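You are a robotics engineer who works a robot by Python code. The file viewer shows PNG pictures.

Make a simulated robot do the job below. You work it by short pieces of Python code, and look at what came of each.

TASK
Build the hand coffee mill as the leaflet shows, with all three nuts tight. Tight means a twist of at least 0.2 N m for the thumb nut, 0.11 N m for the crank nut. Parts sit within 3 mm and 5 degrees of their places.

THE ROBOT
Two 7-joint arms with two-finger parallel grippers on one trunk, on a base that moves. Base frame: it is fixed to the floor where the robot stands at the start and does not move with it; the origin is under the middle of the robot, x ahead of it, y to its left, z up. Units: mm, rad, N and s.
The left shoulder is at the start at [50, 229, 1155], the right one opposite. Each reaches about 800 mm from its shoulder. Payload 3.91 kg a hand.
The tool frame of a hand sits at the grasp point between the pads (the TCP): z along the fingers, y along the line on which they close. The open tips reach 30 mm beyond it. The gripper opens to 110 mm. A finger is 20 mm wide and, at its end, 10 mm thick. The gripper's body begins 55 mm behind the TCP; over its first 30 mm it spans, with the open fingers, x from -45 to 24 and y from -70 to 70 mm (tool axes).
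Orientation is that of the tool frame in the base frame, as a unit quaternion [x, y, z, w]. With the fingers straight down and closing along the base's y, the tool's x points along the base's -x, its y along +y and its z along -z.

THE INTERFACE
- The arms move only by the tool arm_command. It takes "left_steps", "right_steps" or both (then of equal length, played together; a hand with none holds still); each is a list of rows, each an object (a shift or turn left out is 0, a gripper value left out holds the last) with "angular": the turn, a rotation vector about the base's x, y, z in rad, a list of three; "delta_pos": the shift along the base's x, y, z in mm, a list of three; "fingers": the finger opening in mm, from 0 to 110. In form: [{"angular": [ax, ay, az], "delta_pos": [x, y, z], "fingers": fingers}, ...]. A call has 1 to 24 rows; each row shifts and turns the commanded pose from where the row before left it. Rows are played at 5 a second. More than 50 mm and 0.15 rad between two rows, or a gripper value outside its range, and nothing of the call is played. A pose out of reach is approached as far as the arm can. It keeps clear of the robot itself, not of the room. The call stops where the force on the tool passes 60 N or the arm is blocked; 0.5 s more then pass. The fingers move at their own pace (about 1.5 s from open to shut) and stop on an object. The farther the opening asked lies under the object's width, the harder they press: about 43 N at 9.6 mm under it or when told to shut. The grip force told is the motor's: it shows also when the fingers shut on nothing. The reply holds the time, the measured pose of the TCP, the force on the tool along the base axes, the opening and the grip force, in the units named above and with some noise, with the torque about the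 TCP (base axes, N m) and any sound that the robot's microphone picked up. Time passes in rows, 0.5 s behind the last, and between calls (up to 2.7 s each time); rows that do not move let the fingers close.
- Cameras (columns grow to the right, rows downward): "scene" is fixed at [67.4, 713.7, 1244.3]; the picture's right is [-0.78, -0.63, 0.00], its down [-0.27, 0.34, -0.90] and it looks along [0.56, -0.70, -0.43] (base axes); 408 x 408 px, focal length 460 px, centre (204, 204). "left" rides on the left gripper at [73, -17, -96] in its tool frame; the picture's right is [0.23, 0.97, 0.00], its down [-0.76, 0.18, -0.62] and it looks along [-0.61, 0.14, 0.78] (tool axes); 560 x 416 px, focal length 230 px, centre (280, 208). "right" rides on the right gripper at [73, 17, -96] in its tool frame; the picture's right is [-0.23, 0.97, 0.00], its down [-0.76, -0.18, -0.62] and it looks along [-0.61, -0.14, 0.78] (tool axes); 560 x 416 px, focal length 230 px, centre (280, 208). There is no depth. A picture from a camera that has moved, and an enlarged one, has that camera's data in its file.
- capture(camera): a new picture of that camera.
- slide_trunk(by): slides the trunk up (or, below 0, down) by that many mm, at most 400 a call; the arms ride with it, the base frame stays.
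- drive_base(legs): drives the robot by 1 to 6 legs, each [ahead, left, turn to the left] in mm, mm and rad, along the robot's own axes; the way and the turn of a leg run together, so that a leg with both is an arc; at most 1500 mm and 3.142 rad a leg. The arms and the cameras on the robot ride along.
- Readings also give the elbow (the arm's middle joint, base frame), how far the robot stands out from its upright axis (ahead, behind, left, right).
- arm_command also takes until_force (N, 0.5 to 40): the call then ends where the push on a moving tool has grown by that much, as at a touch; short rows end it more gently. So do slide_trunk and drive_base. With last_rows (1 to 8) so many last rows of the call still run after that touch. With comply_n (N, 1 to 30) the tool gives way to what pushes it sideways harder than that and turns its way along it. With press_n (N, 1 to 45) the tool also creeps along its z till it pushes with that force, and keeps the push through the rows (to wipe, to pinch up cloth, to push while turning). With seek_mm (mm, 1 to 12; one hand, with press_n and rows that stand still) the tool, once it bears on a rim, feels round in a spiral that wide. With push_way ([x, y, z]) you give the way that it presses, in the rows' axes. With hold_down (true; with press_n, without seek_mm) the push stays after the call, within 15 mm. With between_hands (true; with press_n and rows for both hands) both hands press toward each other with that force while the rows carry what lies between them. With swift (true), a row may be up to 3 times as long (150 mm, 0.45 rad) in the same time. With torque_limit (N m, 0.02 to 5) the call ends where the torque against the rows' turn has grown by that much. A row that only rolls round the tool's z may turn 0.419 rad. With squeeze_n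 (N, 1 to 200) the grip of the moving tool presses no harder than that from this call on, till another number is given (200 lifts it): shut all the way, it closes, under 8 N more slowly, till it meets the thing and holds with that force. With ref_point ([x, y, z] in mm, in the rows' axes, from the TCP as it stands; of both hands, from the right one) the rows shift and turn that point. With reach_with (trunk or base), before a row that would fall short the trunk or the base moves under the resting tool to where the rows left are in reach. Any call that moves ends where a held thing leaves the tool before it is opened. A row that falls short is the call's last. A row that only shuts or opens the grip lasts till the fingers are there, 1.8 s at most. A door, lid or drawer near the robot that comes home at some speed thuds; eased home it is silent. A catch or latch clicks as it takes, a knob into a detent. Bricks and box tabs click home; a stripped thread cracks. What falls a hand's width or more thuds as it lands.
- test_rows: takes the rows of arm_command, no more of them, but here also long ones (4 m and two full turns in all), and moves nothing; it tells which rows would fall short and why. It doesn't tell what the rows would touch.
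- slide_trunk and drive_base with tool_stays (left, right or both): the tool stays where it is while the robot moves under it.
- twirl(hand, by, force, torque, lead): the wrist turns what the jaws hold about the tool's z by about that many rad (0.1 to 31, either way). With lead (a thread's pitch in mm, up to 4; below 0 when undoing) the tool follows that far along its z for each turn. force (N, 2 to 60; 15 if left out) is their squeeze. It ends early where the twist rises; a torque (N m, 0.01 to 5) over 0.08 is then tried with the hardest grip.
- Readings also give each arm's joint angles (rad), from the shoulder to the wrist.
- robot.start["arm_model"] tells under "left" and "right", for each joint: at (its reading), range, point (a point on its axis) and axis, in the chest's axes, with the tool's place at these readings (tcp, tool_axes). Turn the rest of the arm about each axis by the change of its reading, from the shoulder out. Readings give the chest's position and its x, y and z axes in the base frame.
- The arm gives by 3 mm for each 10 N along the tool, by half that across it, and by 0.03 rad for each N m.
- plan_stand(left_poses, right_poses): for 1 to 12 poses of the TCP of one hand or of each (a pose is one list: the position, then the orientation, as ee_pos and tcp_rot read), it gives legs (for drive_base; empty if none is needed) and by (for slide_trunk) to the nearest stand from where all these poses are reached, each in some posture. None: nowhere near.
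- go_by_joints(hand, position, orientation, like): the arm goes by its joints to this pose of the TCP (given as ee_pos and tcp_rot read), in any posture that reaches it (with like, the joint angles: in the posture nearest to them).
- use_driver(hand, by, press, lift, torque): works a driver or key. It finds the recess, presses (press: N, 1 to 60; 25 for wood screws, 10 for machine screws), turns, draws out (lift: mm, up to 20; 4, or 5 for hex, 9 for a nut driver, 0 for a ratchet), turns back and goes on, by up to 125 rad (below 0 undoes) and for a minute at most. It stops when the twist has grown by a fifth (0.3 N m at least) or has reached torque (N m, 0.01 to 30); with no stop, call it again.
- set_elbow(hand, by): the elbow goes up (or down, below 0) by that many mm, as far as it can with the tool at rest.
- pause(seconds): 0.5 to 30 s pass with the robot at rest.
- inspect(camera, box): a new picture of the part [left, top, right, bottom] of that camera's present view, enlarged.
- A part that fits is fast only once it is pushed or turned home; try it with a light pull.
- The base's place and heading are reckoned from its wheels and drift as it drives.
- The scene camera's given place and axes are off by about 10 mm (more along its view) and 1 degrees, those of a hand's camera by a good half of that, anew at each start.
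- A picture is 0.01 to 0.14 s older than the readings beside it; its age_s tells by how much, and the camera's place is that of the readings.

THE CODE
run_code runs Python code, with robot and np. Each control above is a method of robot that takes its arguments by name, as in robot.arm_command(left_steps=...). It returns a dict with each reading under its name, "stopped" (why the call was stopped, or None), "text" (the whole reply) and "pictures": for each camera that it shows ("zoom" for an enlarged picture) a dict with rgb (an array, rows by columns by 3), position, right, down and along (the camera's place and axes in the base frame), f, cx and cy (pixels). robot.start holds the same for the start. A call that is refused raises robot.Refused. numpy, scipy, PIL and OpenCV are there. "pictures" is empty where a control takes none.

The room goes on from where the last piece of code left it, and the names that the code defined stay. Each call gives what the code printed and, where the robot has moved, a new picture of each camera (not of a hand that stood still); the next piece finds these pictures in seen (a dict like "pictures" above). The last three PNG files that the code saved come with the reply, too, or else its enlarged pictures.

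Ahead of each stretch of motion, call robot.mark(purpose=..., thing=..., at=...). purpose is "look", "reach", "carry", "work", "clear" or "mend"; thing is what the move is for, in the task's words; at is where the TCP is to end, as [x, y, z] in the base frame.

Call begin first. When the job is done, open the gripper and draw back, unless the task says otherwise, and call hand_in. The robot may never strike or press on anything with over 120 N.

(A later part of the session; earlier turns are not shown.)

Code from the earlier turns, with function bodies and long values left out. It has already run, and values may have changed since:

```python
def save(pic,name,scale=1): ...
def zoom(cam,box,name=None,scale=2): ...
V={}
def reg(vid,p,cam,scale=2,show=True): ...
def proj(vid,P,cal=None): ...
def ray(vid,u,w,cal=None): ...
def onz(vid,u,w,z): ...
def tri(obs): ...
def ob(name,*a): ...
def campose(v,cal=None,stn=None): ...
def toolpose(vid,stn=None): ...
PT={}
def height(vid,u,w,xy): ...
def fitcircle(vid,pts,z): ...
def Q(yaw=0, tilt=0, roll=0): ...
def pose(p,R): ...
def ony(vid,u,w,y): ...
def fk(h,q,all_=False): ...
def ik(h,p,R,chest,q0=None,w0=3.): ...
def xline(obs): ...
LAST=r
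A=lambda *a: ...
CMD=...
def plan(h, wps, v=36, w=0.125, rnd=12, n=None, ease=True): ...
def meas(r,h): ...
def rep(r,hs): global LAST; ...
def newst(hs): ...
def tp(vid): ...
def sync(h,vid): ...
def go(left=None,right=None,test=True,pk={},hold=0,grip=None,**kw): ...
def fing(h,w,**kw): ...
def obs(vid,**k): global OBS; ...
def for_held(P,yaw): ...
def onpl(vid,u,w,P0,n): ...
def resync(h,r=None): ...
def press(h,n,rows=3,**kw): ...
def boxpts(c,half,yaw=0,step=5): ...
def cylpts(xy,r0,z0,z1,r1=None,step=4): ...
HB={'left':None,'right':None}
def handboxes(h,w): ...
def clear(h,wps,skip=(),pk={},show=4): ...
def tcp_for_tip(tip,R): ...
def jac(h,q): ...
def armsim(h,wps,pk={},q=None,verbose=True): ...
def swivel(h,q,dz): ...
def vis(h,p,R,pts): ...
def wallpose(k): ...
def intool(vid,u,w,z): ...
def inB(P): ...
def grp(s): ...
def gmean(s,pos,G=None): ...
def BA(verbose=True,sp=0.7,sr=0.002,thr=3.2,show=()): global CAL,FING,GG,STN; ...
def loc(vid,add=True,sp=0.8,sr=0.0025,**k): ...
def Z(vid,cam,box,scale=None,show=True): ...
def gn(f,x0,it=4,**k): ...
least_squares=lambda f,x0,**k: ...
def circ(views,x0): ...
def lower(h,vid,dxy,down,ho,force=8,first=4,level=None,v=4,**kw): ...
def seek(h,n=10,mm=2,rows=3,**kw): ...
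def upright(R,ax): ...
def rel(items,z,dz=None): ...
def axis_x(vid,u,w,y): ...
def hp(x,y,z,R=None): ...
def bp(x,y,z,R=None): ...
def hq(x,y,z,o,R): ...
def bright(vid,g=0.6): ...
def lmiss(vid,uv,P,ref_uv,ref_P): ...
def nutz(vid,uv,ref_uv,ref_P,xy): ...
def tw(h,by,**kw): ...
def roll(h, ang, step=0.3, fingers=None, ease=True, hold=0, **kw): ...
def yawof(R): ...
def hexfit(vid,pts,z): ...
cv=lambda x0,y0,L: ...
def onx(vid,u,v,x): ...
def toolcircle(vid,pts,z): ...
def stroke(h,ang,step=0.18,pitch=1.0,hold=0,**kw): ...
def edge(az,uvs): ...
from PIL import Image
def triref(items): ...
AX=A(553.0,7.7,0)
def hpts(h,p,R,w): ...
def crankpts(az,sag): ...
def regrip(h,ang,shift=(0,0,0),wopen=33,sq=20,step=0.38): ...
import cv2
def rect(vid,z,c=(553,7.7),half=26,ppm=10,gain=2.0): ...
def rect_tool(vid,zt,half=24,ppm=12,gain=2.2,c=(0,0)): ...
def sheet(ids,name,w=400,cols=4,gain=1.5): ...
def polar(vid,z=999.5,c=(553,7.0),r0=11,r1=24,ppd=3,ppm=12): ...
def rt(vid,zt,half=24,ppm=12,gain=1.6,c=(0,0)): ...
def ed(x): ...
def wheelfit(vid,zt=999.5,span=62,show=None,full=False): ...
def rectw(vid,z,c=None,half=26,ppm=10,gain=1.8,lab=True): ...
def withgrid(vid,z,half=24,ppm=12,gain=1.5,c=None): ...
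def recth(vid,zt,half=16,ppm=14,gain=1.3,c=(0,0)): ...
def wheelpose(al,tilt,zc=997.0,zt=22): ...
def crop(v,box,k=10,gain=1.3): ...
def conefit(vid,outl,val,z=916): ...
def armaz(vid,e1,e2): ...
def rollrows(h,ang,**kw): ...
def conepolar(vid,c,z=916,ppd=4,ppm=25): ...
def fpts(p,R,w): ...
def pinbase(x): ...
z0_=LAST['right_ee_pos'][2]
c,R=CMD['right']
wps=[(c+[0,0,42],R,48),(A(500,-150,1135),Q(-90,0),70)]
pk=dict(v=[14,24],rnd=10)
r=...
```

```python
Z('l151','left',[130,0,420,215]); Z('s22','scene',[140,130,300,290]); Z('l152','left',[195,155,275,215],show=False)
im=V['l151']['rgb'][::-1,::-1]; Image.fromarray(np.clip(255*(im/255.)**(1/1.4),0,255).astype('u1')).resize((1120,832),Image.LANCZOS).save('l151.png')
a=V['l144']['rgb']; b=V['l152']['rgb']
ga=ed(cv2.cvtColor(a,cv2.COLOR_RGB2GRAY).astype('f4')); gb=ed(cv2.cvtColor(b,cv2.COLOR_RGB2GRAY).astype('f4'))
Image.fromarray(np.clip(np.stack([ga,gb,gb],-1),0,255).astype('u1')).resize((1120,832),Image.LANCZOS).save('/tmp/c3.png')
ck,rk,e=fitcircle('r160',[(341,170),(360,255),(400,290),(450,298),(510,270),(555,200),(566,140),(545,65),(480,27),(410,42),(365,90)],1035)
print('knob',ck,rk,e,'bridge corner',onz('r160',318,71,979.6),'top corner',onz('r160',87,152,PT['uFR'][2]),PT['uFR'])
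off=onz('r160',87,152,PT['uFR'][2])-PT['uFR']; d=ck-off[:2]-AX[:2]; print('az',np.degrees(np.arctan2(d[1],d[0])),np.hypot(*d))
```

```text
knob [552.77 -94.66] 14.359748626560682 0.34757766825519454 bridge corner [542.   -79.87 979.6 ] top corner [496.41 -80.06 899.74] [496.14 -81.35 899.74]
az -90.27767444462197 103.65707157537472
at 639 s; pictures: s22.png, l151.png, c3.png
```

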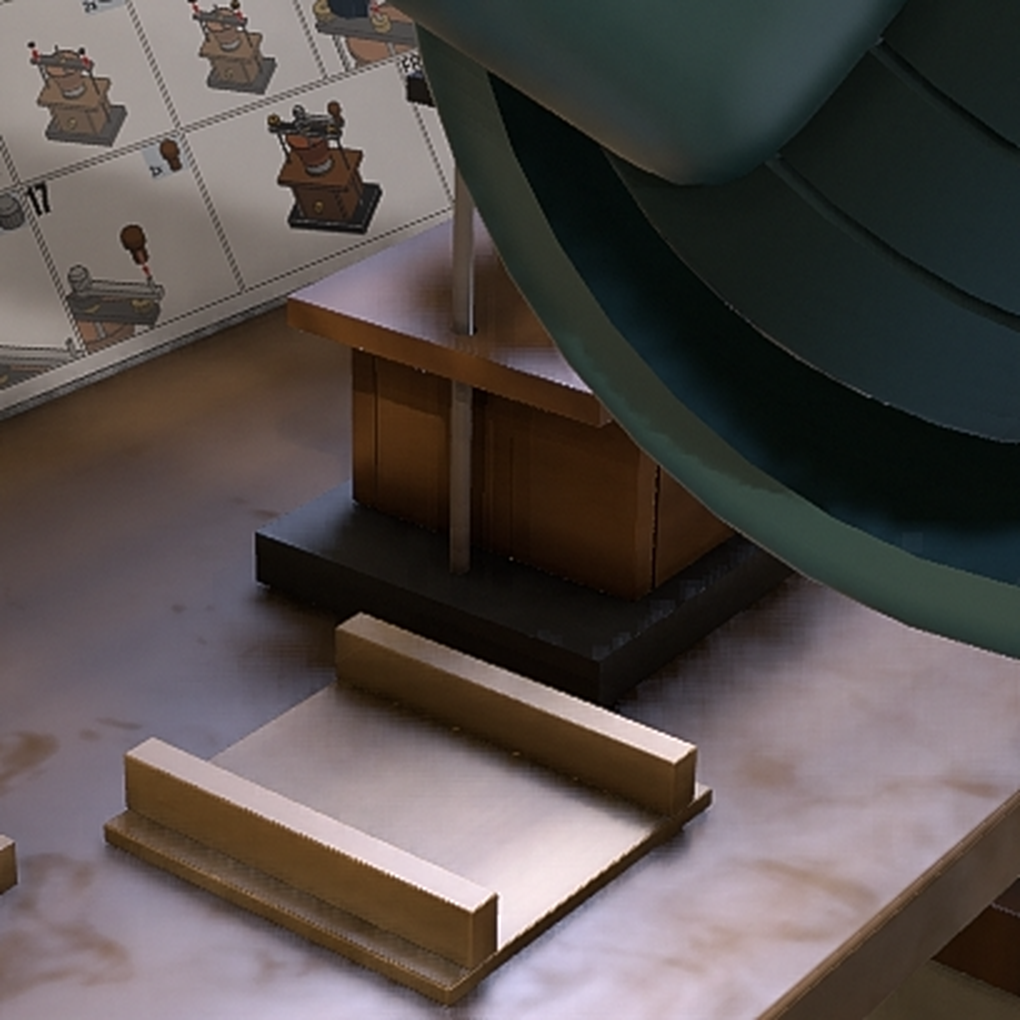

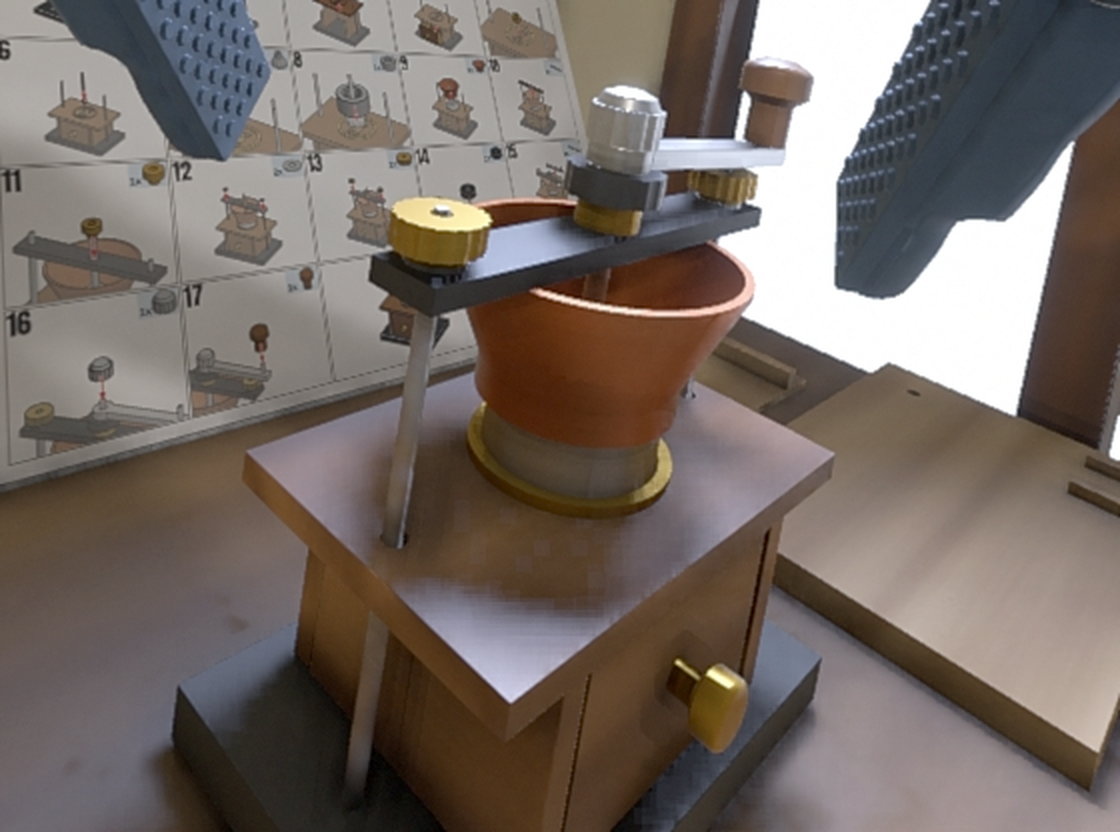

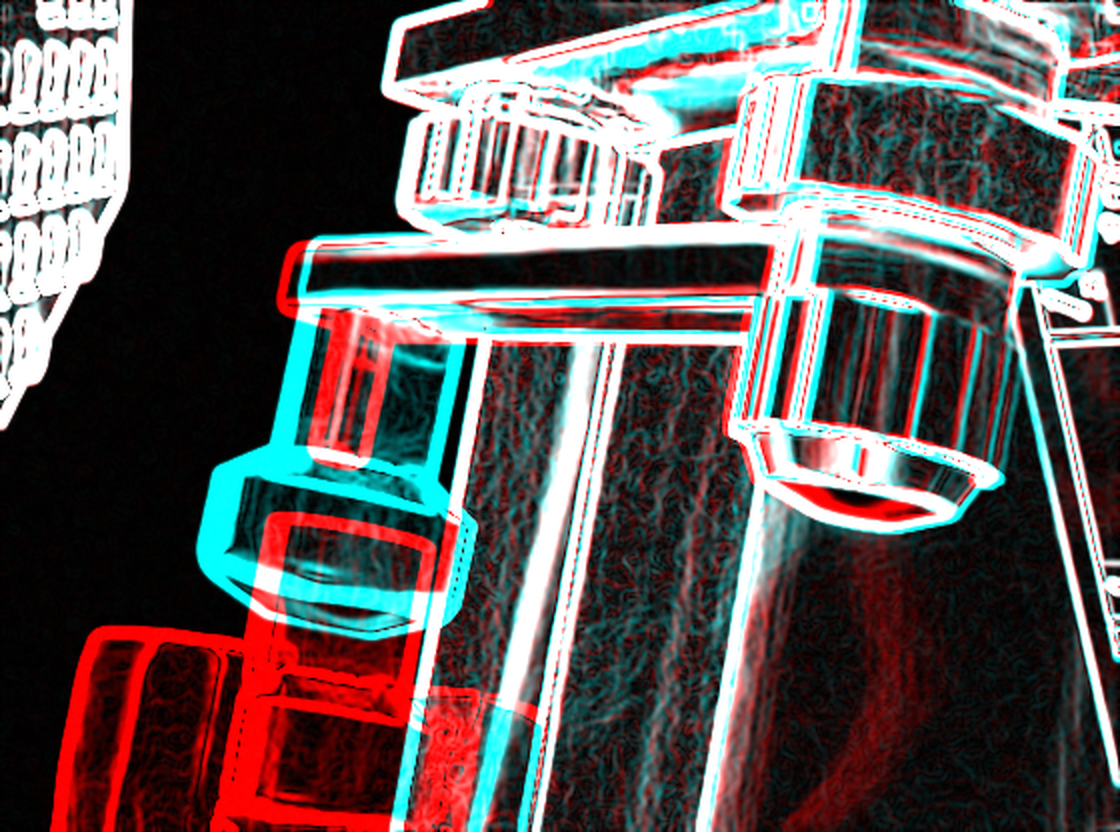

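Request:
hand_in()

```text
Handed in.
```

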